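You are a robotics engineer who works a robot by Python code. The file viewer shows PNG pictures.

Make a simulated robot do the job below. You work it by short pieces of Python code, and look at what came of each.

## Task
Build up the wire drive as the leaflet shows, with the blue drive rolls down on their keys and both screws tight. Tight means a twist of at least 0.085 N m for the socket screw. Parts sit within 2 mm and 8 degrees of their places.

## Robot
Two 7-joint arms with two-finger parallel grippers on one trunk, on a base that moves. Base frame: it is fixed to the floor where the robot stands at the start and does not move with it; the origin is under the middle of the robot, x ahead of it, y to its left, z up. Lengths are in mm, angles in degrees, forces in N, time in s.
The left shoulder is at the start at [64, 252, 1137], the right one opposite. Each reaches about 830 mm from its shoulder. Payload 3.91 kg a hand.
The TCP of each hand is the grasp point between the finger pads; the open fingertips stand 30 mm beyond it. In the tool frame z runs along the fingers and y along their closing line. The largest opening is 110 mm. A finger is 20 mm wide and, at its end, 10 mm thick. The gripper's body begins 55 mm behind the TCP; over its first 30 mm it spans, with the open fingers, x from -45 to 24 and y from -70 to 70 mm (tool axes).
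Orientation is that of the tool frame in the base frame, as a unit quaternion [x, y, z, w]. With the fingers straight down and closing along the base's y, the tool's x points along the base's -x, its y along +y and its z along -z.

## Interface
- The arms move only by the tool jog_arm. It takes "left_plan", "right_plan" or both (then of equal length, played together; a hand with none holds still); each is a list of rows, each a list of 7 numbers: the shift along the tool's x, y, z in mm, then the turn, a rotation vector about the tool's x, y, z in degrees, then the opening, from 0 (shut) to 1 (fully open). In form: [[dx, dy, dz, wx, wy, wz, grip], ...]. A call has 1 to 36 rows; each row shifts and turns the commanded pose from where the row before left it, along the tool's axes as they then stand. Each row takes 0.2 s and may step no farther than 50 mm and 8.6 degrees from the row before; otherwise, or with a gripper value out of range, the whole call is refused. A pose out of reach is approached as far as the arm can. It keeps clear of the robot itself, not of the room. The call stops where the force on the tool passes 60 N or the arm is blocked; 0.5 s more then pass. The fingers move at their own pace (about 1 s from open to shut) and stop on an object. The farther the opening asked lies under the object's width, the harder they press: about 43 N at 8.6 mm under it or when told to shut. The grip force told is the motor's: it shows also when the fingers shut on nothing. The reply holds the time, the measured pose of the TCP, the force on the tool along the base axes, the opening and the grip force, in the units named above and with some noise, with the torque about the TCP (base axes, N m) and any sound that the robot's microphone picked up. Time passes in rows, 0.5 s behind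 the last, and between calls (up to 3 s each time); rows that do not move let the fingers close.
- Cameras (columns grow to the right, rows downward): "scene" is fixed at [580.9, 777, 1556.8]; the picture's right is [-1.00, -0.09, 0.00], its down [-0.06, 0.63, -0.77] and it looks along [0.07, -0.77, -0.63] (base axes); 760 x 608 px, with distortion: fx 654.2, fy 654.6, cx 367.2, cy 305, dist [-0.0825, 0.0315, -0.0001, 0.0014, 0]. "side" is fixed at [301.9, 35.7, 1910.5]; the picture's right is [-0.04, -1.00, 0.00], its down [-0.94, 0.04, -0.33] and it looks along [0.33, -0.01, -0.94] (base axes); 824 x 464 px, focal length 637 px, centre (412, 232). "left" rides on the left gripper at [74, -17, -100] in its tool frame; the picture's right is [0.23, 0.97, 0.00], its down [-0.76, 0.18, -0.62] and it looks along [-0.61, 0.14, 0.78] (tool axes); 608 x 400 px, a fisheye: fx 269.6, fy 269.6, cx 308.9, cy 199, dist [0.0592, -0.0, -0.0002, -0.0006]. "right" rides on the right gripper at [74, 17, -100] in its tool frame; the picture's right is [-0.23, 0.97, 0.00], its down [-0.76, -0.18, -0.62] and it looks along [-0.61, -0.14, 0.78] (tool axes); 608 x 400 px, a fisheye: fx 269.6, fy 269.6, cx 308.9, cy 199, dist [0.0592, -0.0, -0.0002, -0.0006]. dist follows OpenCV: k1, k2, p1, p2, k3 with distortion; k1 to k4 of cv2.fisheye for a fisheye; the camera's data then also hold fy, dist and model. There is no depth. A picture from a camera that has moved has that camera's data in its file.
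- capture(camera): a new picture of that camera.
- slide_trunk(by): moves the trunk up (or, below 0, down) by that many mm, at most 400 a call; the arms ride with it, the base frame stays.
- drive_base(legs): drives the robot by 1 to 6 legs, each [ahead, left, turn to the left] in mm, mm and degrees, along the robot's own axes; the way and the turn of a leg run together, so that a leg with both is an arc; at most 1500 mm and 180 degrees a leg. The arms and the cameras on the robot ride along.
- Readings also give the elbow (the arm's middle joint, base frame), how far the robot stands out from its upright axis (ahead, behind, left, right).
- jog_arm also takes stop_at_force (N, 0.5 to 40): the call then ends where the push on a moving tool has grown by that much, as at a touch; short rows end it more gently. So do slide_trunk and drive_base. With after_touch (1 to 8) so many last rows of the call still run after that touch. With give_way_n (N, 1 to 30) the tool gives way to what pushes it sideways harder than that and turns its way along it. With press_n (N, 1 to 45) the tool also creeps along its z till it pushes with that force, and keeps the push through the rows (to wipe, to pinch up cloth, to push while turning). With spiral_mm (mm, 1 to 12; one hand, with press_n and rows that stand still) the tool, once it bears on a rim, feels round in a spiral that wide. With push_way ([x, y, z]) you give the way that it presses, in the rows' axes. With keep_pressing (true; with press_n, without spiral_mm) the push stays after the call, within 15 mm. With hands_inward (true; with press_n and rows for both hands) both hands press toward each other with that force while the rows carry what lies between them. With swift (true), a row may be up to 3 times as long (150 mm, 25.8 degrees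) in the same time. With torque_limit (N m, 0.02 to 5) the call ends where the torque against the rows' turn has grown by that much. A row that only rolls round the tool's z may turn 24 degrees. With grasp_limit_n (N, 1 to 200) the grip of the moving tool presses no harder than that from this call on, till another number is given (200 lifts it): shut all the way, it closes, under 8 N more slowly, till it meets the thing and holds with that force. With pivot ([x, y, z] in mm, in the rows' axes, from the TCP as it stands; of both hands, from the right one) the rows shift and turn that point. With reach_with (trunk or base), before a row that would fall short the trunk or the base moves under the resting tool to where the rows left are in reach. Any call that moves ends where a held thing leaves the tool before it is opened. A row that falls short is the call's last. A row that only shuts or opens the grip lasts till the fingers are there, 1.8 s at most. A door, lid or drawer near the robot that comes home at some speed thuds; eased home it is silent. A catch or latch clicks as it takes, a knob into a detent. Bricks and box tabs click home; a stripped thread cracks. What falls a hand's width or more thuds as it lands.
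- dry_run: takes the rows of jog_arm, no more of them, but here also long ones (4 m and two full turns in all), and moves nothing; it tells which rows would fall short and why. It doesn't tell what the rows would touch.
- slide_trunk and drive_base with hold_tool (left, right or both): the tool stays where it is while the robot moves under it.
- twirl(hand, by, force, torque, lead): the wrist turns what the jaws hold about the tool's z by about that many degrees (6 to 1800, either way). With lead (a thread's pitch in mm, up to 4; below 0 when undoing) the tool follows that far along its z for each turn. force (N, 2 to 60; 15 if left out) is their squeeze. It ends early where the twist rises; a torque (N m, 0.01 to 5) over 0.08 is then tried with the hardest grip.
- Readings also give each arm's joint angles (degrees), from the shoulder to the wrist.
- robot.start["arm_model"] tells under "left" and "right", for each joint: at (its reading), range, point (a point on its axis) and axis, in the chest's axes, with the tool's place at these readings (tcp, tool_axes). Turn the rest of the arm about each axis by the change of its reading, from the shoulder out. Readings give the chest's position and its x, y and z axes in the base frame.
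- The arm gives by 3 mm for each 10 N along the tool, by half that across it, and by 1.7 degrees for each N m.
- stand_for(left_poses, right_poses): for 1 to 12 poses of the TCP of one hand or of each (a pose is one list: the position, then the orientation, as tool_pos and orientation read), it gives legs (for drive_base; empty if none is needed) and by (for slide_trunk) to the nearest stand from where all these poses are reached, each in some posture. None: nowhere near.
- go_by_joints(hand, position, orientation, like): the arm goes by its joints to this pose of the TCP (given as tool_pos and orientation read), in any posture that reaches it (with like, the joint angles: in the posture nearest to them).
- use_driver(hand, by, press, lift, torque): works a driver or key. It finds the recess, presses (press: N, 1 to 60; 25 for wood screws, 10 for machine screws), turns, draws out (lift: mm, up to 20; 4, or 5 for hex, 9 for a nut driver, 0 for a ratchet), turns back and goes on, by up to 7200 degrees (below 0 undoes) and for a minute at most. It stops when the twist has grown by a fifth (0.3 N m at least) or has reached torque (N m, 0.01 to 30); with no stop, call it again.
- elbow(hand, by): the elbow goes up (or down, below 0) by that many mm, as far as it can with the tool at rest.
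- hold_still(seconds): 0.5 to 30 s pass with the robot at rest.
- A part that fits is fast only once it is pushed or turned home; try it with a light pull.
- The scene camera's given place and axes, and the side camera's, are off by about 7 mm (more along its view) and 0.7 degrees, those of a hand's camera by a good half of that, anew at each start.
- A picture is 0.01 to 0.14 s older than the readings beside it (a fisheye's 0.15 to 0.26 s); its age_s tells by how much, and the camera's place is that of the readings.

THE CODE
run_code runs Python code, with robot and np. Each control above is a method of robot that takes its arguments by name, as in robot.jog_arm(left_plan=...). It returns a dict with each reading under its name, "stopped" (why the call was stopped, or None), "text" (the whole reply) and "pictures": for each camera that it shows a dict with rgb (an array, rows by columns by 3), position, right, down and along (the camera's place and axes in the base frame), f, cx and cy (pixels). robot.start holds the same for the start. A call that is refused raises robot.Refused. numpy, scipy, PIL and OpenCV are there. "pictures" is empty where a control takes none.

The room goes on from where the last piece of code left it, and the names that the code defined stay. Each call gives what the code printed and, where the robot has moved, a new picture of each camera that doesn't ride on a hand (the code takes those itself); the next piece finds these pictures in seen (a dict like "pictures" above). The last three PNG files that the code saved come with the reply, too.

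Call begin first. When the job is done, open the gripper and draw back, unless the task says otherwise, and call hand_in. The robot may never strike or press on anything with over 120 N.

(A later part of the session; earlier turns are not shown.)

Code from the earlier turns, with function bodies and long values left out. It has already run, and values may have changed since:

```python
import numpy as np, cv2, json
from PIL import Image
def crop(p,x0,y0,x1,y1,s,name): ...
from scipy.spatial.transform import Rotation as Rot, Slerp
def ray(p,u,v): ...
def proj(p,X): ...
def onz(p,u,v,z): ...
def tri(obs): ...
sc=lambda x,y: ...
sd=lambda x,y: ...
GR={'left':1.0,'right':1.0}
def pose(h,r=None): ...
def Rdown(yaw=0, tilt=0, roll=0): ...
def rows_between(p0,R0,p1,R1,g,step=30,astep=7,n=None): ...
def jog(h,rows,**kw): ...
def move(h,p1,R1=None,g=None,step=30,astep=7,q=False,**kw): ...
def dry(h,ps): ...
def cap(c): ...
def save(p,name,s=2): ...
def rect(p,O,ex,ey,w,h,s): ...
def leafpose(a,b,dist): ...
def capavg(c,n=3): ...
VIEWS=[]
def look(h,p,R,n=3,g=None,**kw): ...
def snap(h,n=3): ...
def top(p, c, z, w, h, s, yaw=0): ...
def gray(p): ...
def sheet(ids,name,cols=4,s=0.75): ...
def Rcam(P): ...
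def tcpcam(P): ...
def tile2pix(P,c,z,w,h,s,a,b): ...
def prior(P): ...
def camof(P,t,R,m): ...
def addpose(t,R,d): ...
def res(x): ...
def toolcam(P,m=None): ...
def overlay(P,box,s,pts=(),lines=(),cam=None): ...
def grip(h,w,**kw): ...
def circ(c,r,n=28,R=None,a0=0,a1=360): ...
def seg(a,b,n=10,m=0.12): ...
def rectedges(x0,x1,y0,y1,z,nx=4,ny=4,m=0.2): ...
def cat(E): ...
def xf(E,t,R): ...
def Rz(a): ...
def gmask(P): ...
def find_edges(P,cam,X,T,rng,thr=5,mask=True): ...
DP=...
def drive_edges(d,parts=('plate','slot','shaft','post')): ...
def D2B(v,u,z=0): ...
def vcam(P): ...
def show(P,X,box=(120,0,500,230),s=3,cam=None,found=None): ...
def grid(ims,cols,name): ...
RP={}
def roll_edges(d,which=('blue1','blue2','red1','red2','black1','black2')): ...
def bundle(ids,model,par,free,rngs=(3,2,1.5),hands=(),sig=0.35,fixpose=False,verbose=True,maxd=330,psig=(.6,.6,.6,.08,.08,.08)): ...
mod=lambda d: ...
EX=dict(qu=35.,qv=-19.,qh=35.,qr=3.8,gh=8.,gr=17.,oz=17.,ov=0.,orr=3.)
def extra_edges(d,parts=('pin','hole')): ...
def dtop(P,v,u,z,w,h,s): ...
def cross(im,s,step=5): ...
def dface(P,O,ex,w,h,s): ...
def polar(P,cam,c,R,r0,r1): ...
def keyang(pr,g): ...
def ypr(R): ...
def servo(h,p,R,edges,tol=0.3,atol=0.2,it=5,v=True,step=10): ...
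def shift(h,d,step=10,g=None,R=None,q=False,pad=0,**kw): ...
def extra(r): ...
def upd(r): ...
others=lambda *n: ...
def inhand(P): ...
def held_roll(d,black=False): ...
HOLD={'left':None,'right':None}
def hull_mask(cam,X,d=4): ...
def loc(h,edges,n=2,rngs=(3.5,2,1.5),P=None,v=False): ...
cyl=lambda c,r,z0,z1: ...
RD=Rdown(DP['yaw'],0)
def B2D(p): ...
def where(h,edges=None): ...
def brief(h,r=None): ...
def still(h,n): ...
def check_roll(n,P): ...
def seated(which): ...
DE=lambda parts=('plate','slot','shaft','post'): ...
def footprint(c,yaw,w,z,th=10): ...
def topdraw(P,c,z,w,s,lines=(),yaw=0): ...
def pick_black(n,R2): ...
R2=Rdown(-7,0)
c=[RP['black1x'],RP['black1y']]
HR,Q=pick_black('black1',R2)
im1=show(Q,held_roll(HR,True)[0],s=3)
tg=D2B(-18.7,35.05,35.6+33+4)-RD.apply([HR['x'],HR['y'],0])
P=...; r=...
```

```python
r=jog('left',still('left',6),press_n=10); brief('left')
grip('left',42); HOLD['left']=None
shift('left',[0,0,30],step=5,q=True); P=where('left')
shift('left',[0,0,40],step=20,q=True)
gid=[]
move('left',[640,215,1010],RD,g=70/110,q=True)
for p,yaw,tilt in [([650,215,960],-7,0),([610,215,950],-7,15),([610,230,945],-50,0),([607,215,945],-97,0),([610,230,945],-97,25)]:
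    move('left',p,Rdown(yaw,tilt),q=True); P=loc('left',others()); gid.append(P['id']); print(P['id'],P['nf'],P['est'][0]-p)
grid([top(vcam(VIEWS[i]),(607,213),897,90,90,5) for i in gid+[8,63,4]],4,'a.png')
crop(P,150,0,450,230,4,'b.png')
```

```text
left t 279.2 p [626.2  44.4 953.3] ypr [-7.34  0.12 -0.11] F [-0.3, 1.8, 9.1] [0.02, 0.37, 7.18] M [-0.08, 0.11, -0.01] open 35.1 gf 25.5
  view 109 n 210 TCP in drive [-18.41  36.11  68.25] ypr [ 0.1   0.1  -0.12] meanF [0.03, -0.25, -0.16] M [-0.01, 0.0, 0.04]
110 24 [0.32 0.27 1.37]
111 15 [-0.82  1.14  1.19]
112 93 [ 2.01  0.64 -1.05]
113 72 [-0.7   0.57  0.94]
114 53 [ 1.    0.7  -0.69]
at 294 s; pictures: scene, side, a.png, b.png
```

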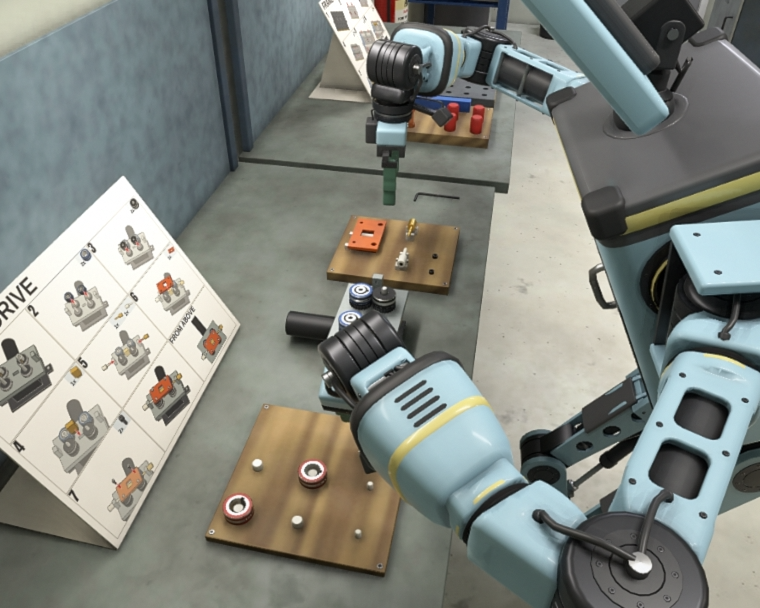

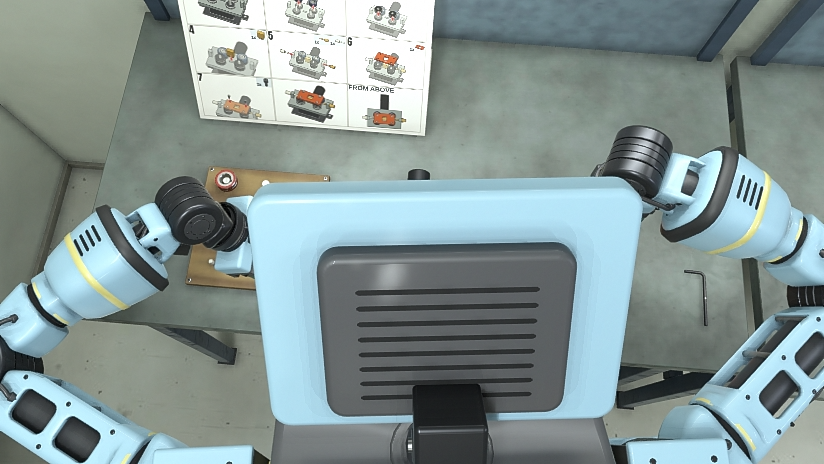

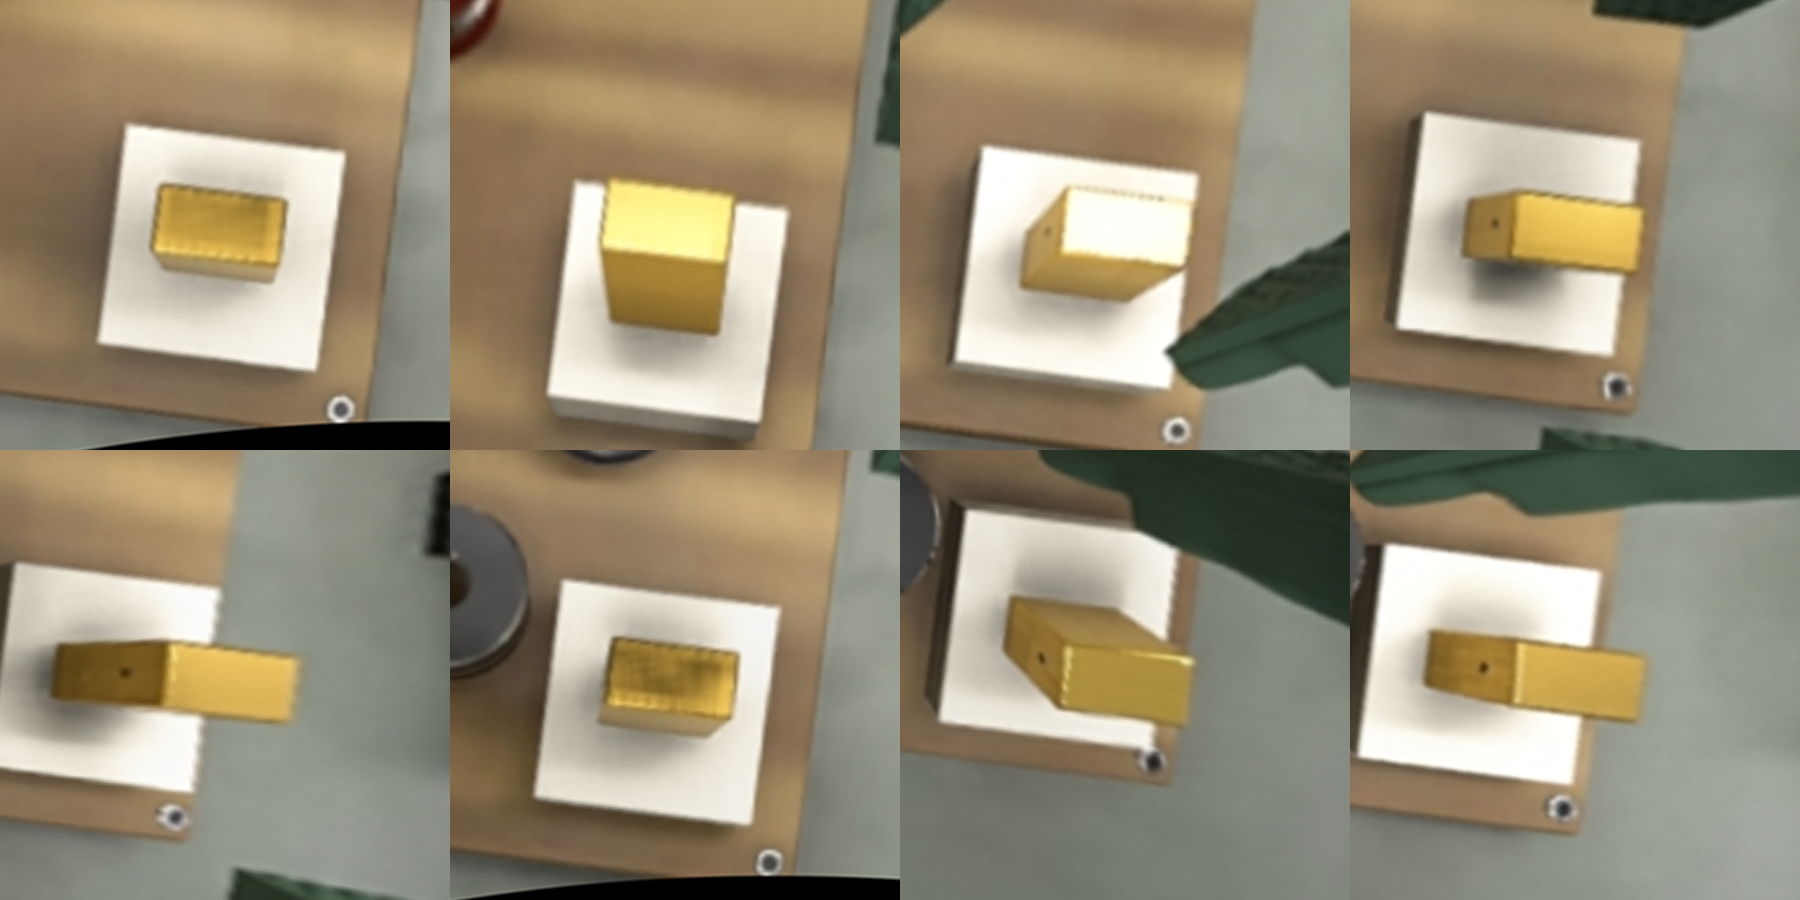

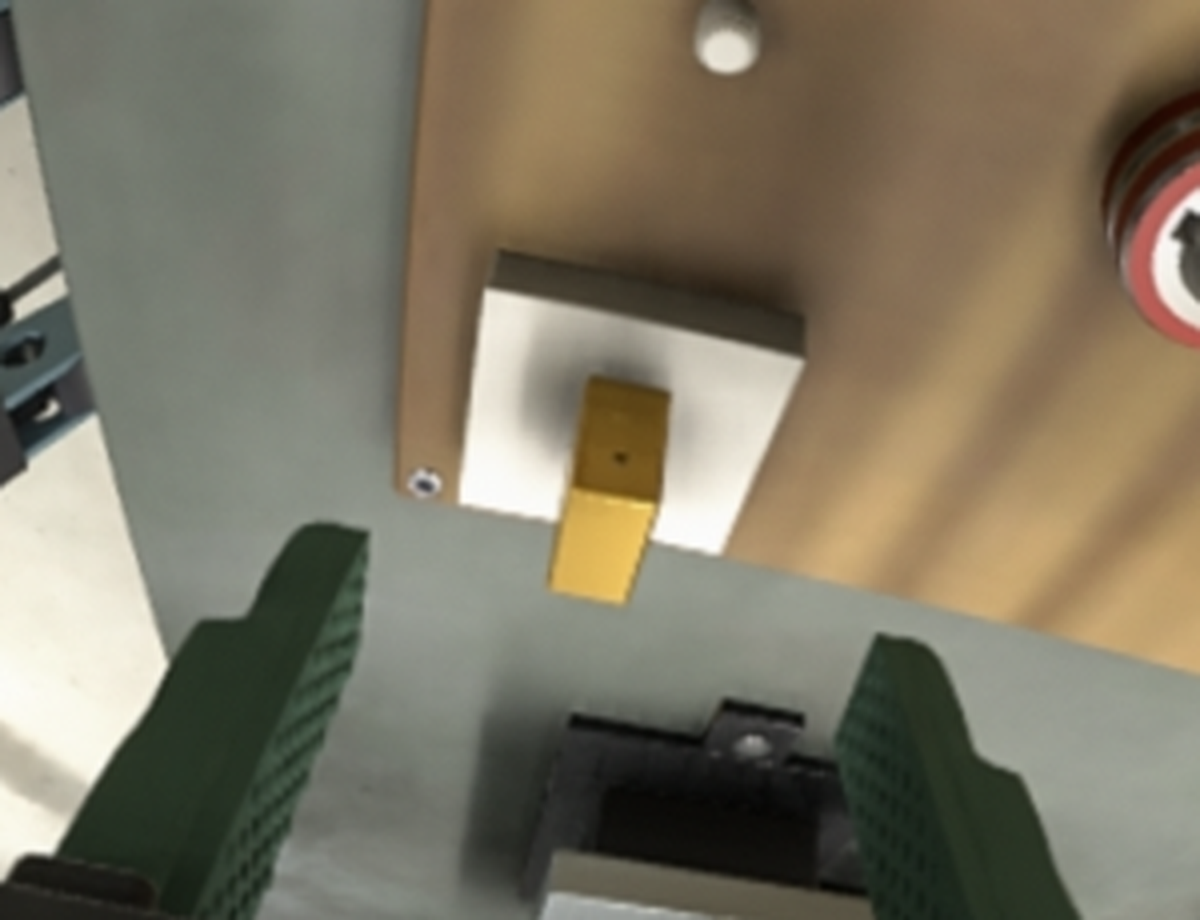

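```python
GP=dict(x=606.5,y=213.,z=898.5,yaw=-7.3,w=6.9,l=12.7,hz=873.,hw=25.)
def guide_edges(d,holder=True):
    E=rectedges(-d['w'],d['w'],-d['l'],d['l'],d['z'],6,10,0.12)
    if holder: E+=rectedges(-d['hw'],d['hw'],-d['hw'],d['hw'],d['hz'],12,12,0.08)
    return xf(cat(E),np.array([d['x'],d['y'],0]),Rz(d['yaw']))
F=bundle(gid+[8,63,4],lambda d:cat([guide_edges(d),others()]),GP,list(GP),rngs=(3.5,2.5,1.5,1.5))
grid([show(VIEWS[i],guide_edges(GP)[0],s=2.2) for i in gid+[8]],2,'a.png')
```

```text
n 1089 median |r| px 0.185 x=605.99(0.09) y=213.82(0.13) z=898.75(0.20) yaw=-7.46(0.12) w=6.74(0.05) l=12.78(0.07) hz=872.95(0.22) hw=25.15(0.05)
pose dev std [0.68 0.5  0.26 0.02 0.02 0.03]
at 294 s; pictures: a.png
```

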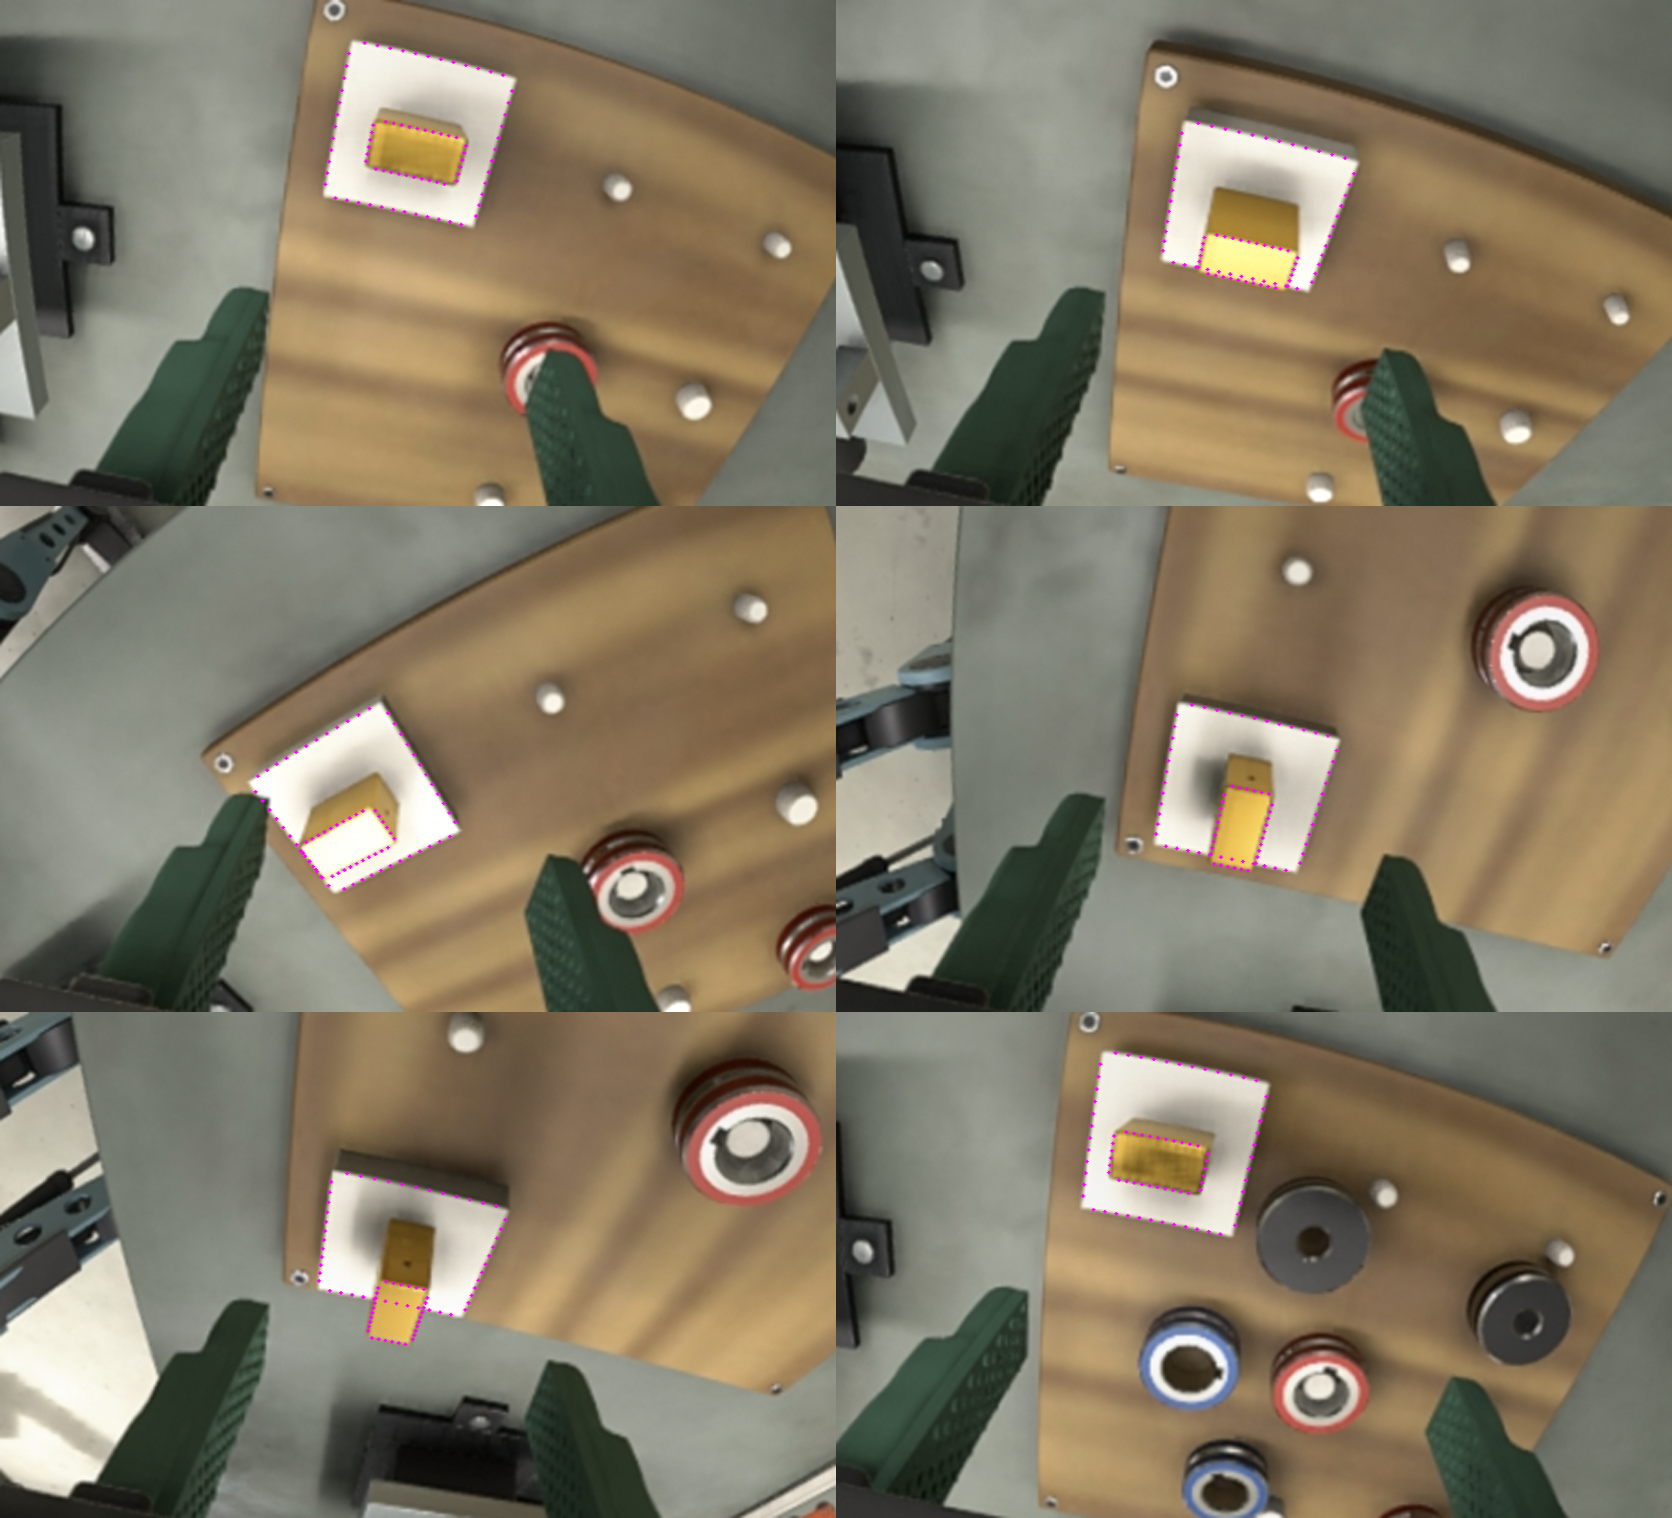

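```python
RG=Rdown(GP['yaw']-90,0); c=[GP['x'],GP['y']]
ge=cat([guide_edges(GP),others()])
move('left',c+[945],RG,g=26/110,q=True)
P=servo('left',c+[935],RG,ge,tol=0.7,atol=0.4,it=2)
d=dict(GP); bundle([P['id']],lambda d:guide_edges(d,False),d,['x','y','yaw'],fixpose=True); assert np.hypot(d['x']-GP['x'],d['y']-GP['y'])<0.8
r=shift('left',np.array(c+[909.5])-P['est'][0],step=5,stop_at_force=5); assert not r['stopped']
P=servo('left',c+[909],RG,ge,tol=0.45,atol=0.3,it=4); im1=show(P,ge[0],s=3)
grip('left',0,grasp_limit_n=30); brief('left')
P=loc('left',ge); tG,QG=P['est']; print(tG,ypr(QG))
r=shift('left',[0,0,20],step=2.5,stop_at_force=12)
r=shift('left',[0,0,40],step=10)
P=snap('left'); Q=inhand(P)
def held_guide(d):
    E=rectedges(-GP['l'],GP['l'],-GP['w'],GP['w'],0,10,8,0.12)+[seg((13,-6.5,26),(13,6.5,26),8)]
    return xf(cat(E),np.array([d['x'],d['y'],d['z']]),Rot.from_euler('xyz',[d['ax'],d['ay'],d['az']],degrees=True))
HG=dict(x=0.,y=0.,z=tG[2]-GP['z'],ax=0.,ay=0.,az=0.)
bundle([Q['id']],held_guide,HG,['x','y'],fixpose=True); print(HG)
grid([im1,show(Q,held_guide(HG)[0],s=3)],1,'a.png'); Image.fromarray(show(Q,None,box=(240,100,370,230),s=7)).save('b.png')
```

```text
view 115 n 134 err [ -1.48   0.11 -11.04] [-0.29 -0.23  0.05] est-prior [ 0.72  0.06 -0.2 ]
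 view 116 n 117 err [ 0.57  0.05 -0.31] [-0.26 -0.23  0.08] est-prior [ 0.73 -0.26 -0.25]
n 28 median |r| px 0.346 x=605.91(0.14) y=214.20(0.16) yaw=-10.58(1.07)
left t 299.3 p [604.5 212.7 910.7] ypr [-97.38  -0.07  -0.25] F [0.6, 0.4, 0.3]  M [-0.01, 0.0, -0.03] open 26.3 gf 0.0
 view 117 n 109 err [ 0.27  0.14 -0.32] [-0.25 -0.15  0.08] est-prior [ 0.58  0.88 -1.37]
left t 300.7 p [604.8 213.6 909.7] ypr [-97.38   0.17  -0.15] F [1.4, -0.7, 0.1] [0.13, -0.01, -0.08] M [0.03, -0.02, 0.0] open 13.5 gf 26.2
[605.9  213.33 909.33] [-97.37   0.18  -0.15]
left t 303.4 p [604.7 214.1 929.4] ypr [-97.38   0.09  -0.08] F [-0.2, -0.4, -0.3]  M [-0.01, -0.01, -0.01] open 13.4 gf 25.8
left t 304.6 p [604.7 213.  970.4] ypr [-97.38   0.17  -0.15] F [-0.2, 0.0, -1.4]  M [0.01, 0.0, 0.0] open 13.4 gf 26.1
n 17 median |r| px 0.108 x=-0.77(0.12) y=-0.65(0.21)
{'x': -0.7668219671894677, 'y': -0.645167729251264, 'z': np.float64(10.58187189314242), 'ax': 0.0, 'ay': 0.0, 'az': 0.0}
at 305 s; pictures: scene, side, a.png, b.png
```

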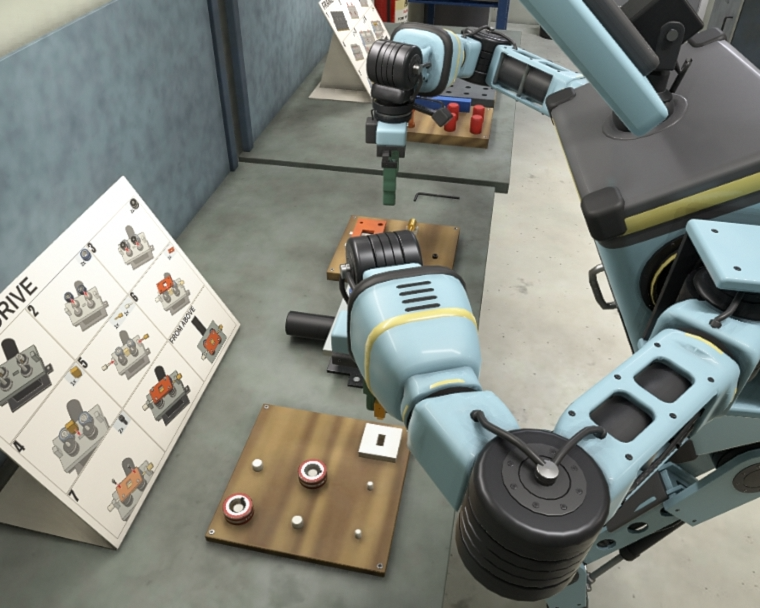

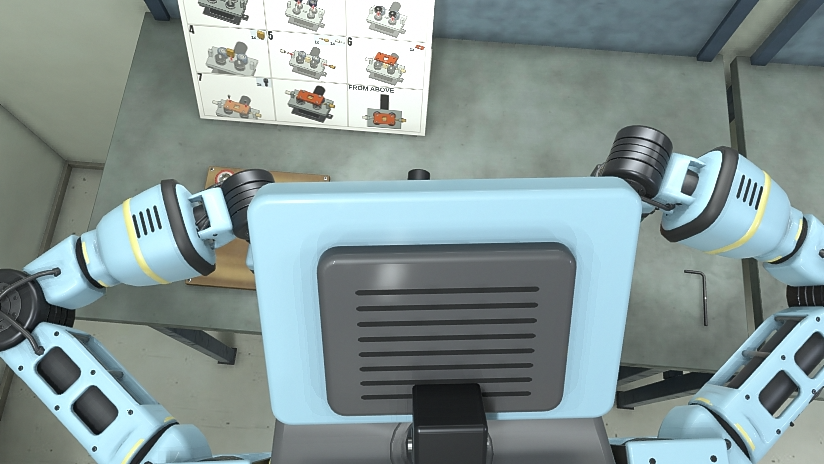

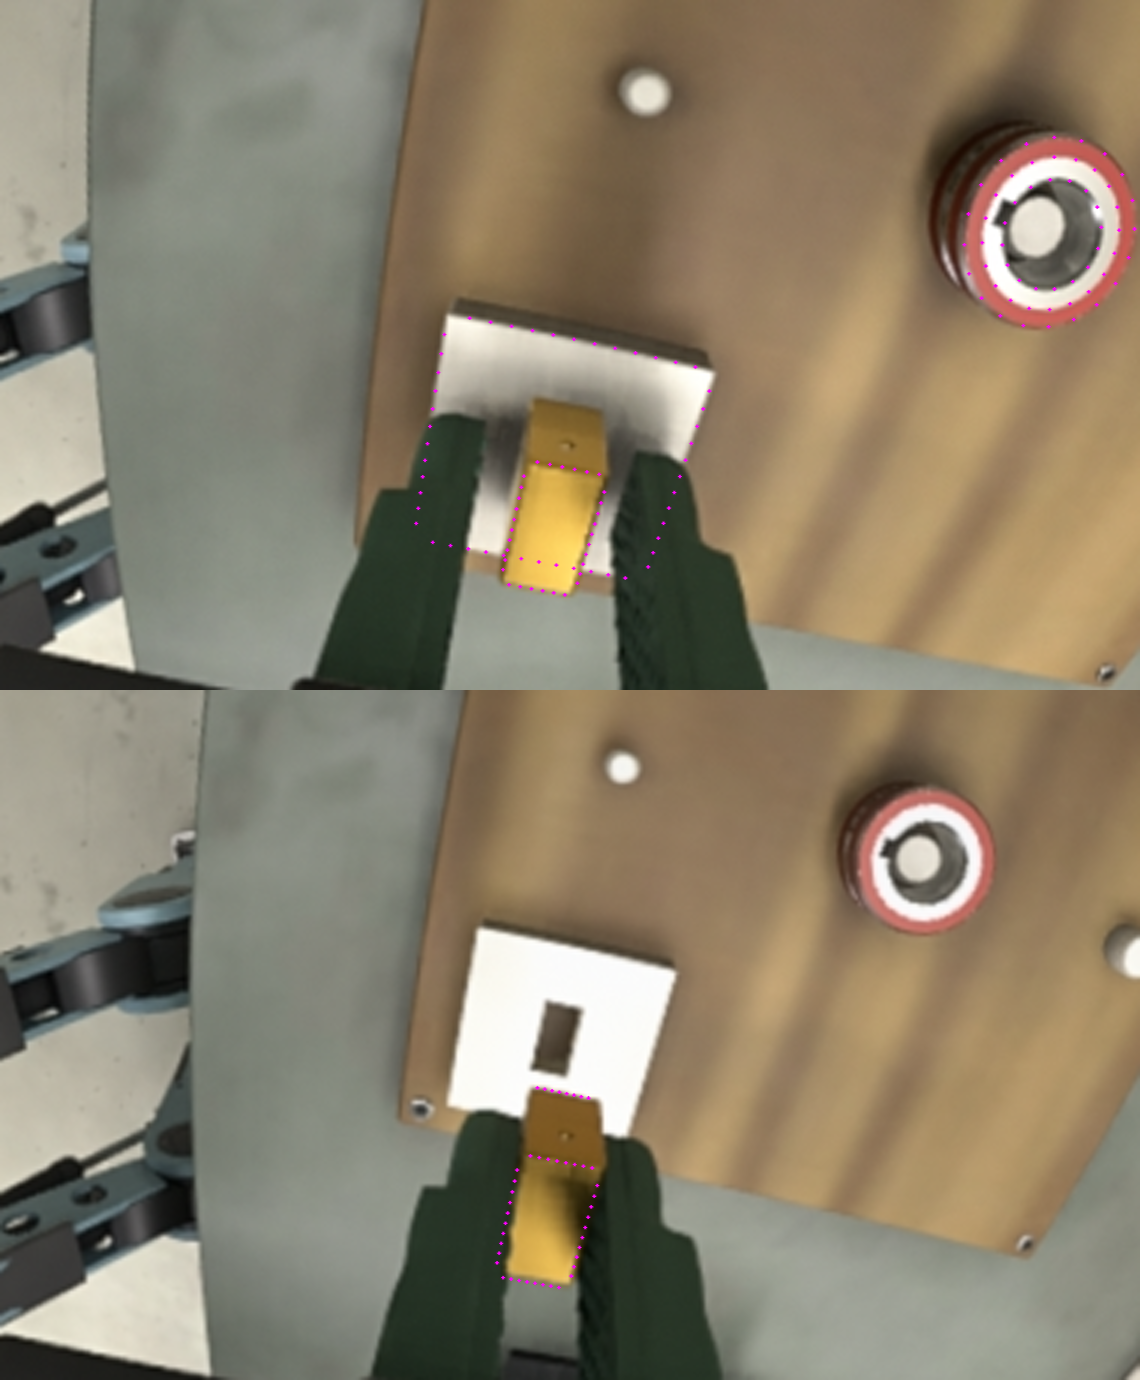

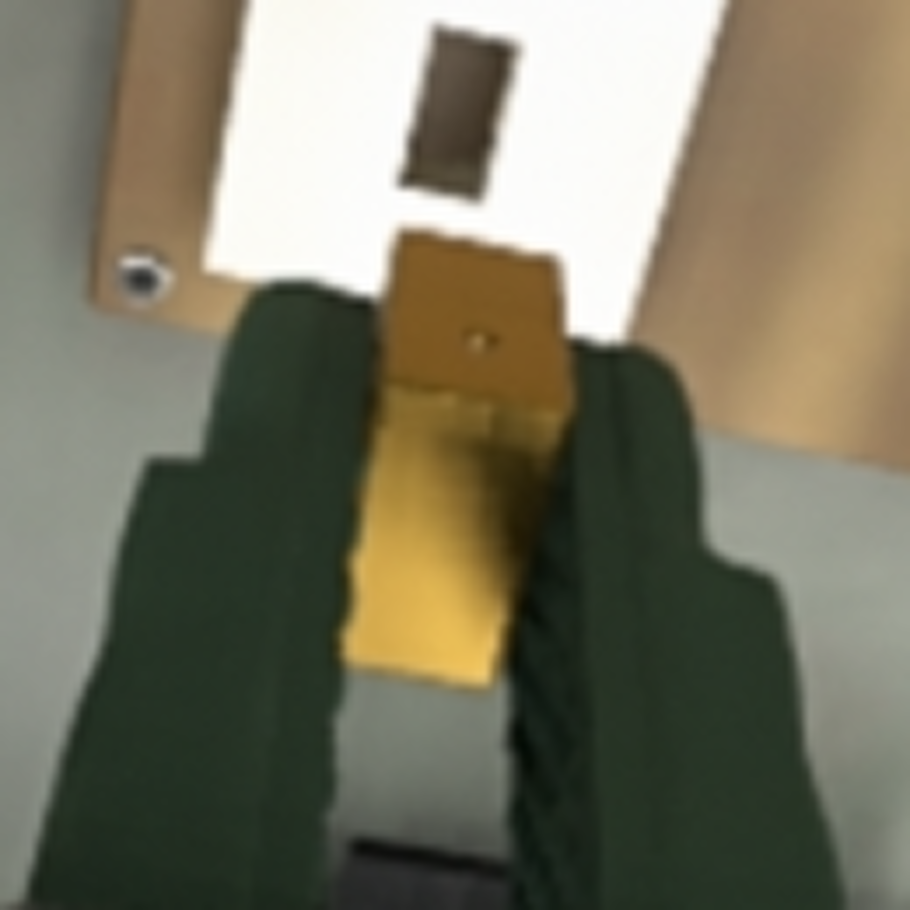

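```python
def guide_box(d):
    E=[seg((13,-6.5,26),(13,6.5,26),12),seg((-12.9,-5,0.2),(-12.9,5,0.2),12),seg((12.7,-6,0.2),(12.7,6,0.2),12),seg((13,-7,14),(13,-7,26),6),seg((13,7,14),(13,7,26),6)]
    return xf(cat(E),np.array([d['x'],d['y'],d['z']]),Rot.from_euler('xyz',[d['ax'],d['ay'],d['az']],degrees=True))
Q['mask']=np.zeros((400,608),bool)
for fr in(['x','y'],['x','y','z','ay']):
    H2=dict(x=0.,y=0.,z=10.58,ax=0.,ay=0.,az=0.); F=bundle([Q['id']],guide_box,H2,fr,fixpose=True)
im1=show(Q,guide_box(H2)[0],box=(240,100,370,230),s=6,found=F[0][1])
# same fit on the block while it still stood in the holder
for i in(117,118,113):
    Qb=inhand(VIEWS[i]); Qb['mask']=np.zeros((400,608),bool); t,R=VIEWS[i]['est']; e0=R.inv().apply(np.array([GP['x'],GP['y'],GP['z']])-t)
    H3=dict(x=e0[0],y=e0[1],z=e0[2],ax=0.,ay=0.,az=0.); print('expected',e0); bundle([Qb['id']],guide_box,H3,['x','y'],fixpose=True)
P=loc('left',cat([xf(cat(rectedges(-25.15,25.15,-25.15,25.15,GP['hz'],12,12,.08)),np.array([GP['x'],GP['y'],0]),Rz(GP['yaw'])),others()]),P=P)
Image.fromarray(np.hstack([im1,cross(top(vcam(P),(GP['x'],GP['y']),GP['hz'],52,52,15,GP['yaw']),15)])).save('a.png')
```

```text
n 32 median |r| px 0.106 x=-0.78(0.10) y=-0.24(0.12)
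n 43 median |r| px 0.143 x=-2.94(0.40) y=0.18(0.16) z=14.70(0.62) ay=0.87(0.48)
expected [ 0.15  0.29 10.57]
n 40 median |r| px 0.177 x=-0.50(0.09) y=0.14(0.16)
expected [ 0.53  0.05 10.58]
n 43 median |r| px 0.271 x=0.37(0.09) y=-0.70(0.16)
expected [-1.65 -0.1  46.76]
n 46 median |r| px 0.302 x=-2.07(0.11) y=-0.31(0.16)
at 305 s; pictures: a.png
```

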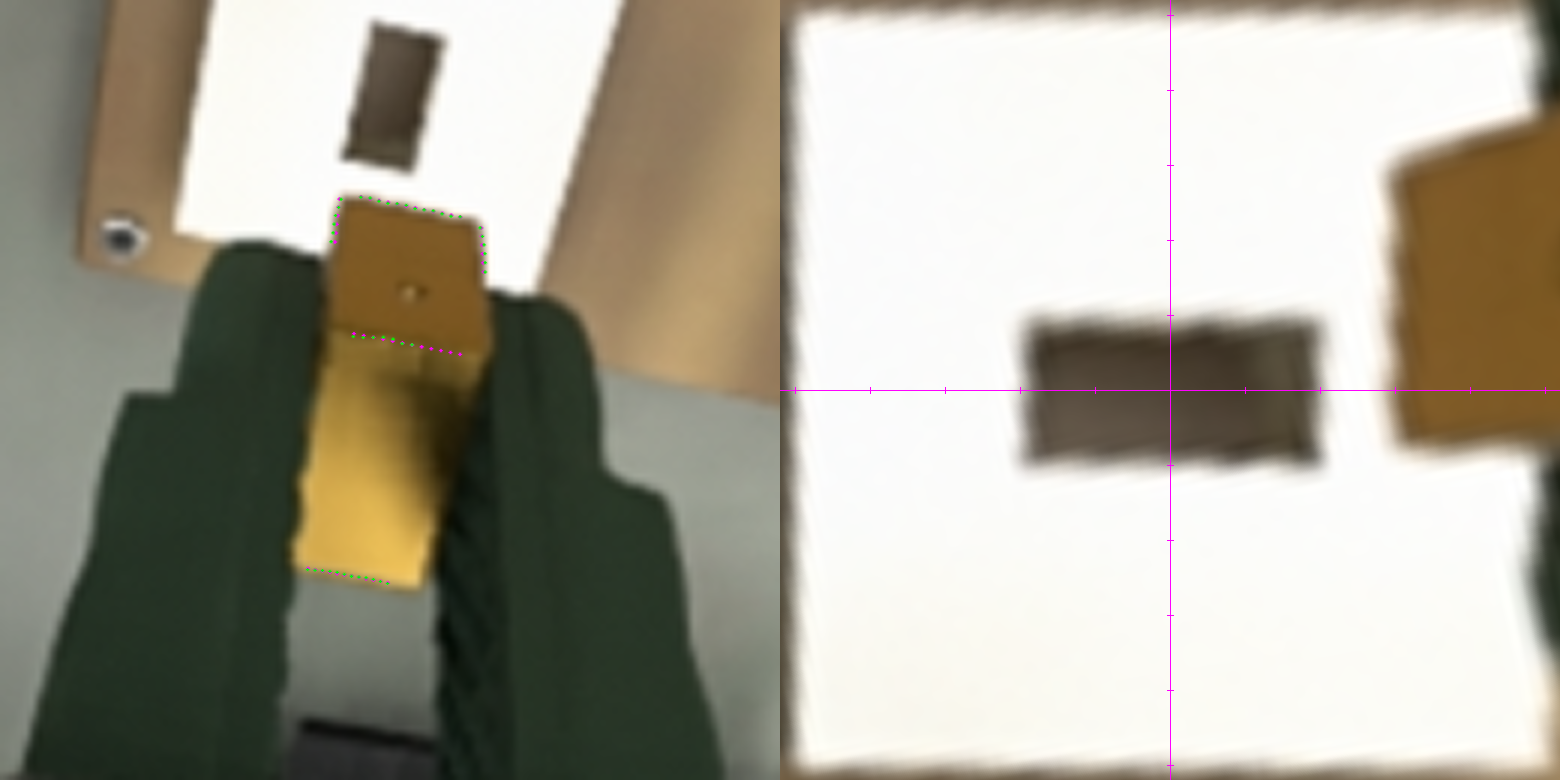

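```python
box=lambda x0,x1,y0,y1,z0,z1:np.array([(x,y,z) for x in(x0,x1) for y in(y0,y1) for z in(z0,z1)],float)
HOLD['left']=[box(-13,13,-7,7,10,37),box(-9,9,-4,4,37,47)]
DE=lambda parts=('plate','slot','shaft','post'):cat([drive_edges(DP,parts),extra_edges(EX,('pin',)),seated([(1,1),(1,-1)])])
RG=Rdown(DP['yaw']-90,0)
off=RG.apply([-0.3,-0.2,0]); tg=D2B(0,0,51.5)-off
shift('left',[0,0,50],step=20,q=True)
move('left',[tg[0],tg[1],1015],RG,step=25,q=True)
move('left',[tg[0],tg[1],995],RG,step=10)
P=servo('left',[tg[0],tg[1],990],RG,DE(),tol=0.8,atol=0.35,it=2)
r=shift('left',tg-P['est'][0],step=4,stop_at_force=5); assert not r['stopped']
P=servo('left',tg,RG,DE(),tol=0.3,atol=0.35,it=6)
Image.fromarray(show(P,DE()[0],s=4,found=P['F'][1])).save('a.png')
```

```text
left t 309.2 p [641.8   9.1 994.5] ypr [-97.29   0.42  -0.22] F [0.6, -0.8, -1.7]  M [0.0, 0.03, -0.01] open 13.4 gf 26.3
 view 124 n 141 err [-1.43 -1.45 -4.45] [-0.18  0.3   0.  ] est-prior [-0.28  0.81 -0.56]
 view 125 n 142 err [-0.03  0.55  0.03] [-0.11  0.25  0.04] est-prior [ 0.53  0.34 -0.78]
left t 312.9 p [639.    7.3 960.4] ypr [-97.46   0.33  -0.14] F [-0.5, -0.3, -1.4]  M [0.04, -0.03, -0.03] open 13.4 gf 26.2
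 view 126 n 132 err [-0.34 -0.63  0.42] [-0.12  0.3   0.03] est-prior [ 0.59  1.14 -0.  ]
 view 127 n 128 err [-0.04 -0.28  0.22] [ 0.29 -0.37  0.1 ] est-prior [ 0.71  0.06 -0.05]
 view 128 n 127 err [ 0.67 -0.17  0.56] [-0.19 -0.2   0.06] est-prior [0.32 0.41 0.53]
 view 129 n 131 err [-0.44  0.52 -0.07] [-0.14  0.26  0.05] est-prior [0.62 0.72 0.14]
 view 130 n 132 err [-0.18  0.5   0.1 ] [0.42 0.14 0.06] est-prior [1.44 1.04 0.01]
 view 131 n 130 err [ 0.59 -0.24 -0.73] [-0.22 -0.25  0.  ] est-prior [ 0.45  0.48 -0.74]
 view 132 n 130 err [-0.58 -0.64 -0.18] [-0.11  0.27  0.08] est-prior [ 1.49  0.43 -0.46]
at 320 s; pictures: scene, side, a.png
```

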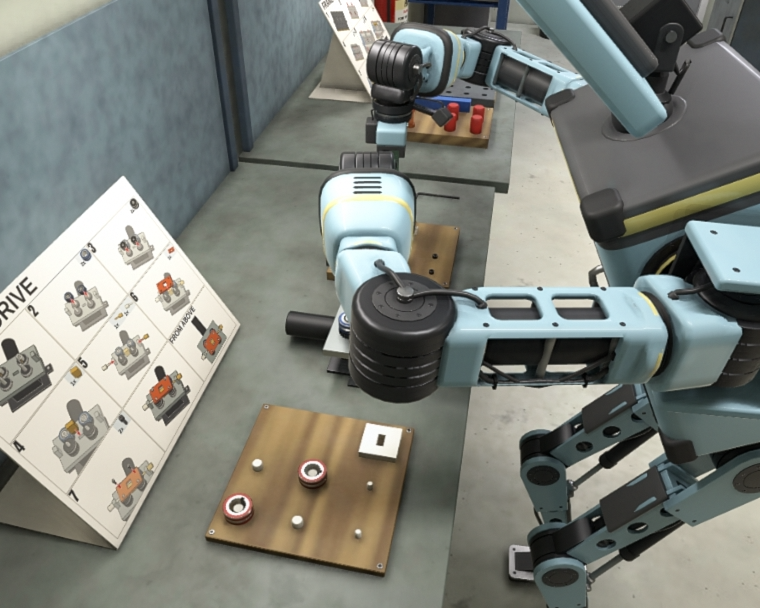

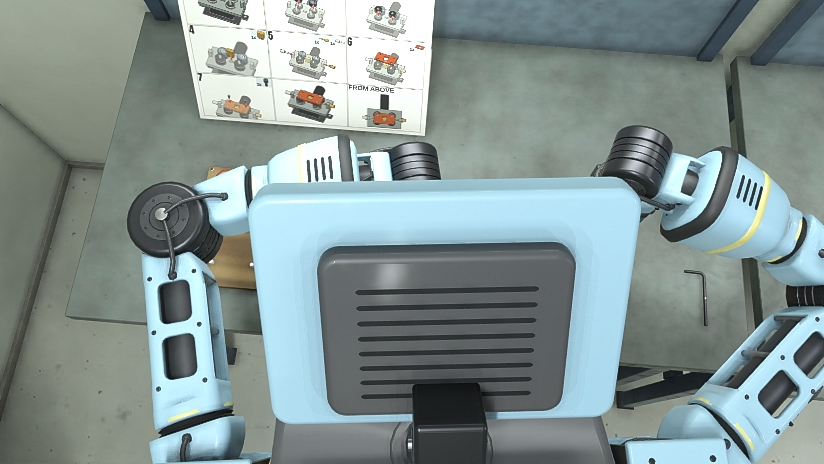

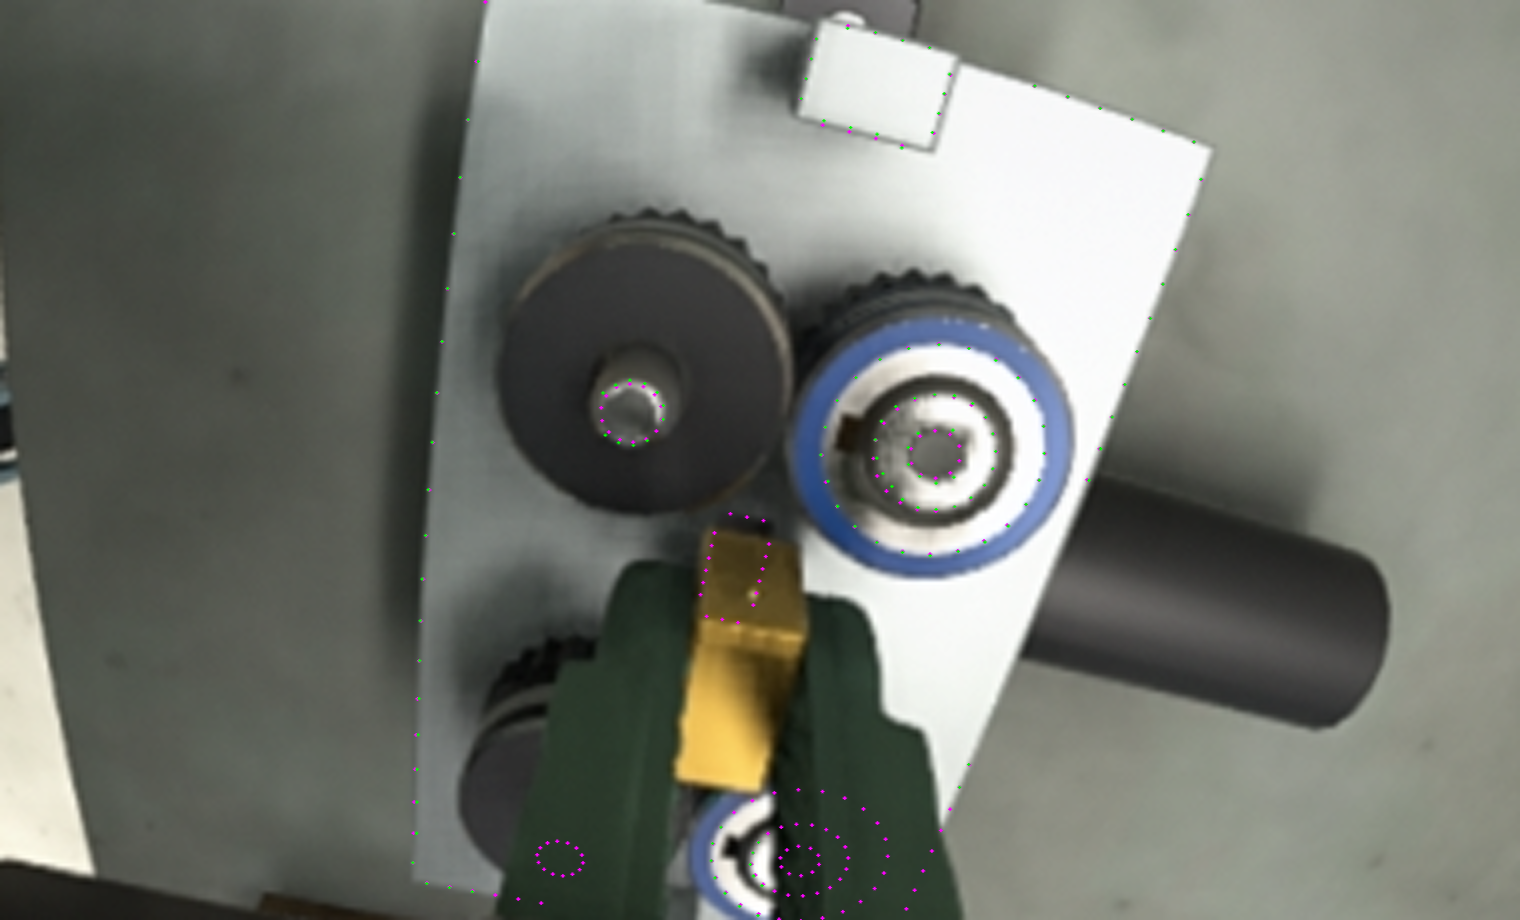

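```python
def servo(h,p,R,edges,tol=0.3,atol=0.35,it=5,v=True,step=10,w=(1,1,1)):
    p=np.array(p,float)
    for i in range(it+1):
        P=loc(h,edges); t,Q=P['est']; d=p-t; a=np.degrees((Q.inv()*R).as_rotvec())
        done=(np.abs(d*w).max()<tol and np.abs(a).max()<atol) or i==it
        if v and (done or v>1): print(' view',P['id'],'it',i,'n',P['nf'],'err',d,a,'est-prior',t-prior(P)[0])
        if done: return P
        k=np.where(np.abs(d)>1.2,0.95,0.5); ka=np.where(np.abs(a)>0.6,0.95,0.4)
        r=jog(h,rows_between(t,Q,t+k*d,Q*Rot.from_rotvec(np.radians(a*ka)),GR[h],step,5))
        if r['stopped']: print(r['text']); return P
P=servo('left',tg,RG,DE(),tol=0.35,it=6,w=(1,1,0.3),v=2)
r=shift('left',[0,0,-18],step=1.,stop_at_force=6); P=where('left')
Image.fromarray(show(P,None,s=4)).save('a.png')
```

```text
view 133 it 0 n 131 err [-0.53 -0.59 -0.22] [-0.11  0.28  0.07] est-prior [ 1.49  0.49 -0.52]
 view 134 it 1 n 129 err [-0.24 -0.28  1.03] [0.31 0.06 0.08] est-prior [ 1.28  0.97 -0.52]
   >> 325.9 ["stopped in row 18 (left hand): the force on the tool changed by as much as was asked; the commanded pose now lies on the row's line, as far along as the tool got"]
left t 325.9 p [639.    7.9 947.7] ypr [-97.29   0.07   0.25] F [-0.4, 0.4, 0.1]  M [0.0, 0.0, 0.02] open 13.4 gf 25.9
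  view 135 n 117 TCP in drive [ 0.27  0.06 36.67] ypr [-89.93   0.06   0.31] meanF [-0.02, 0.03, 0.3] M [-0.01, 0.02, -0.04]
at 327 s; pictures: scene, side, a.png
```

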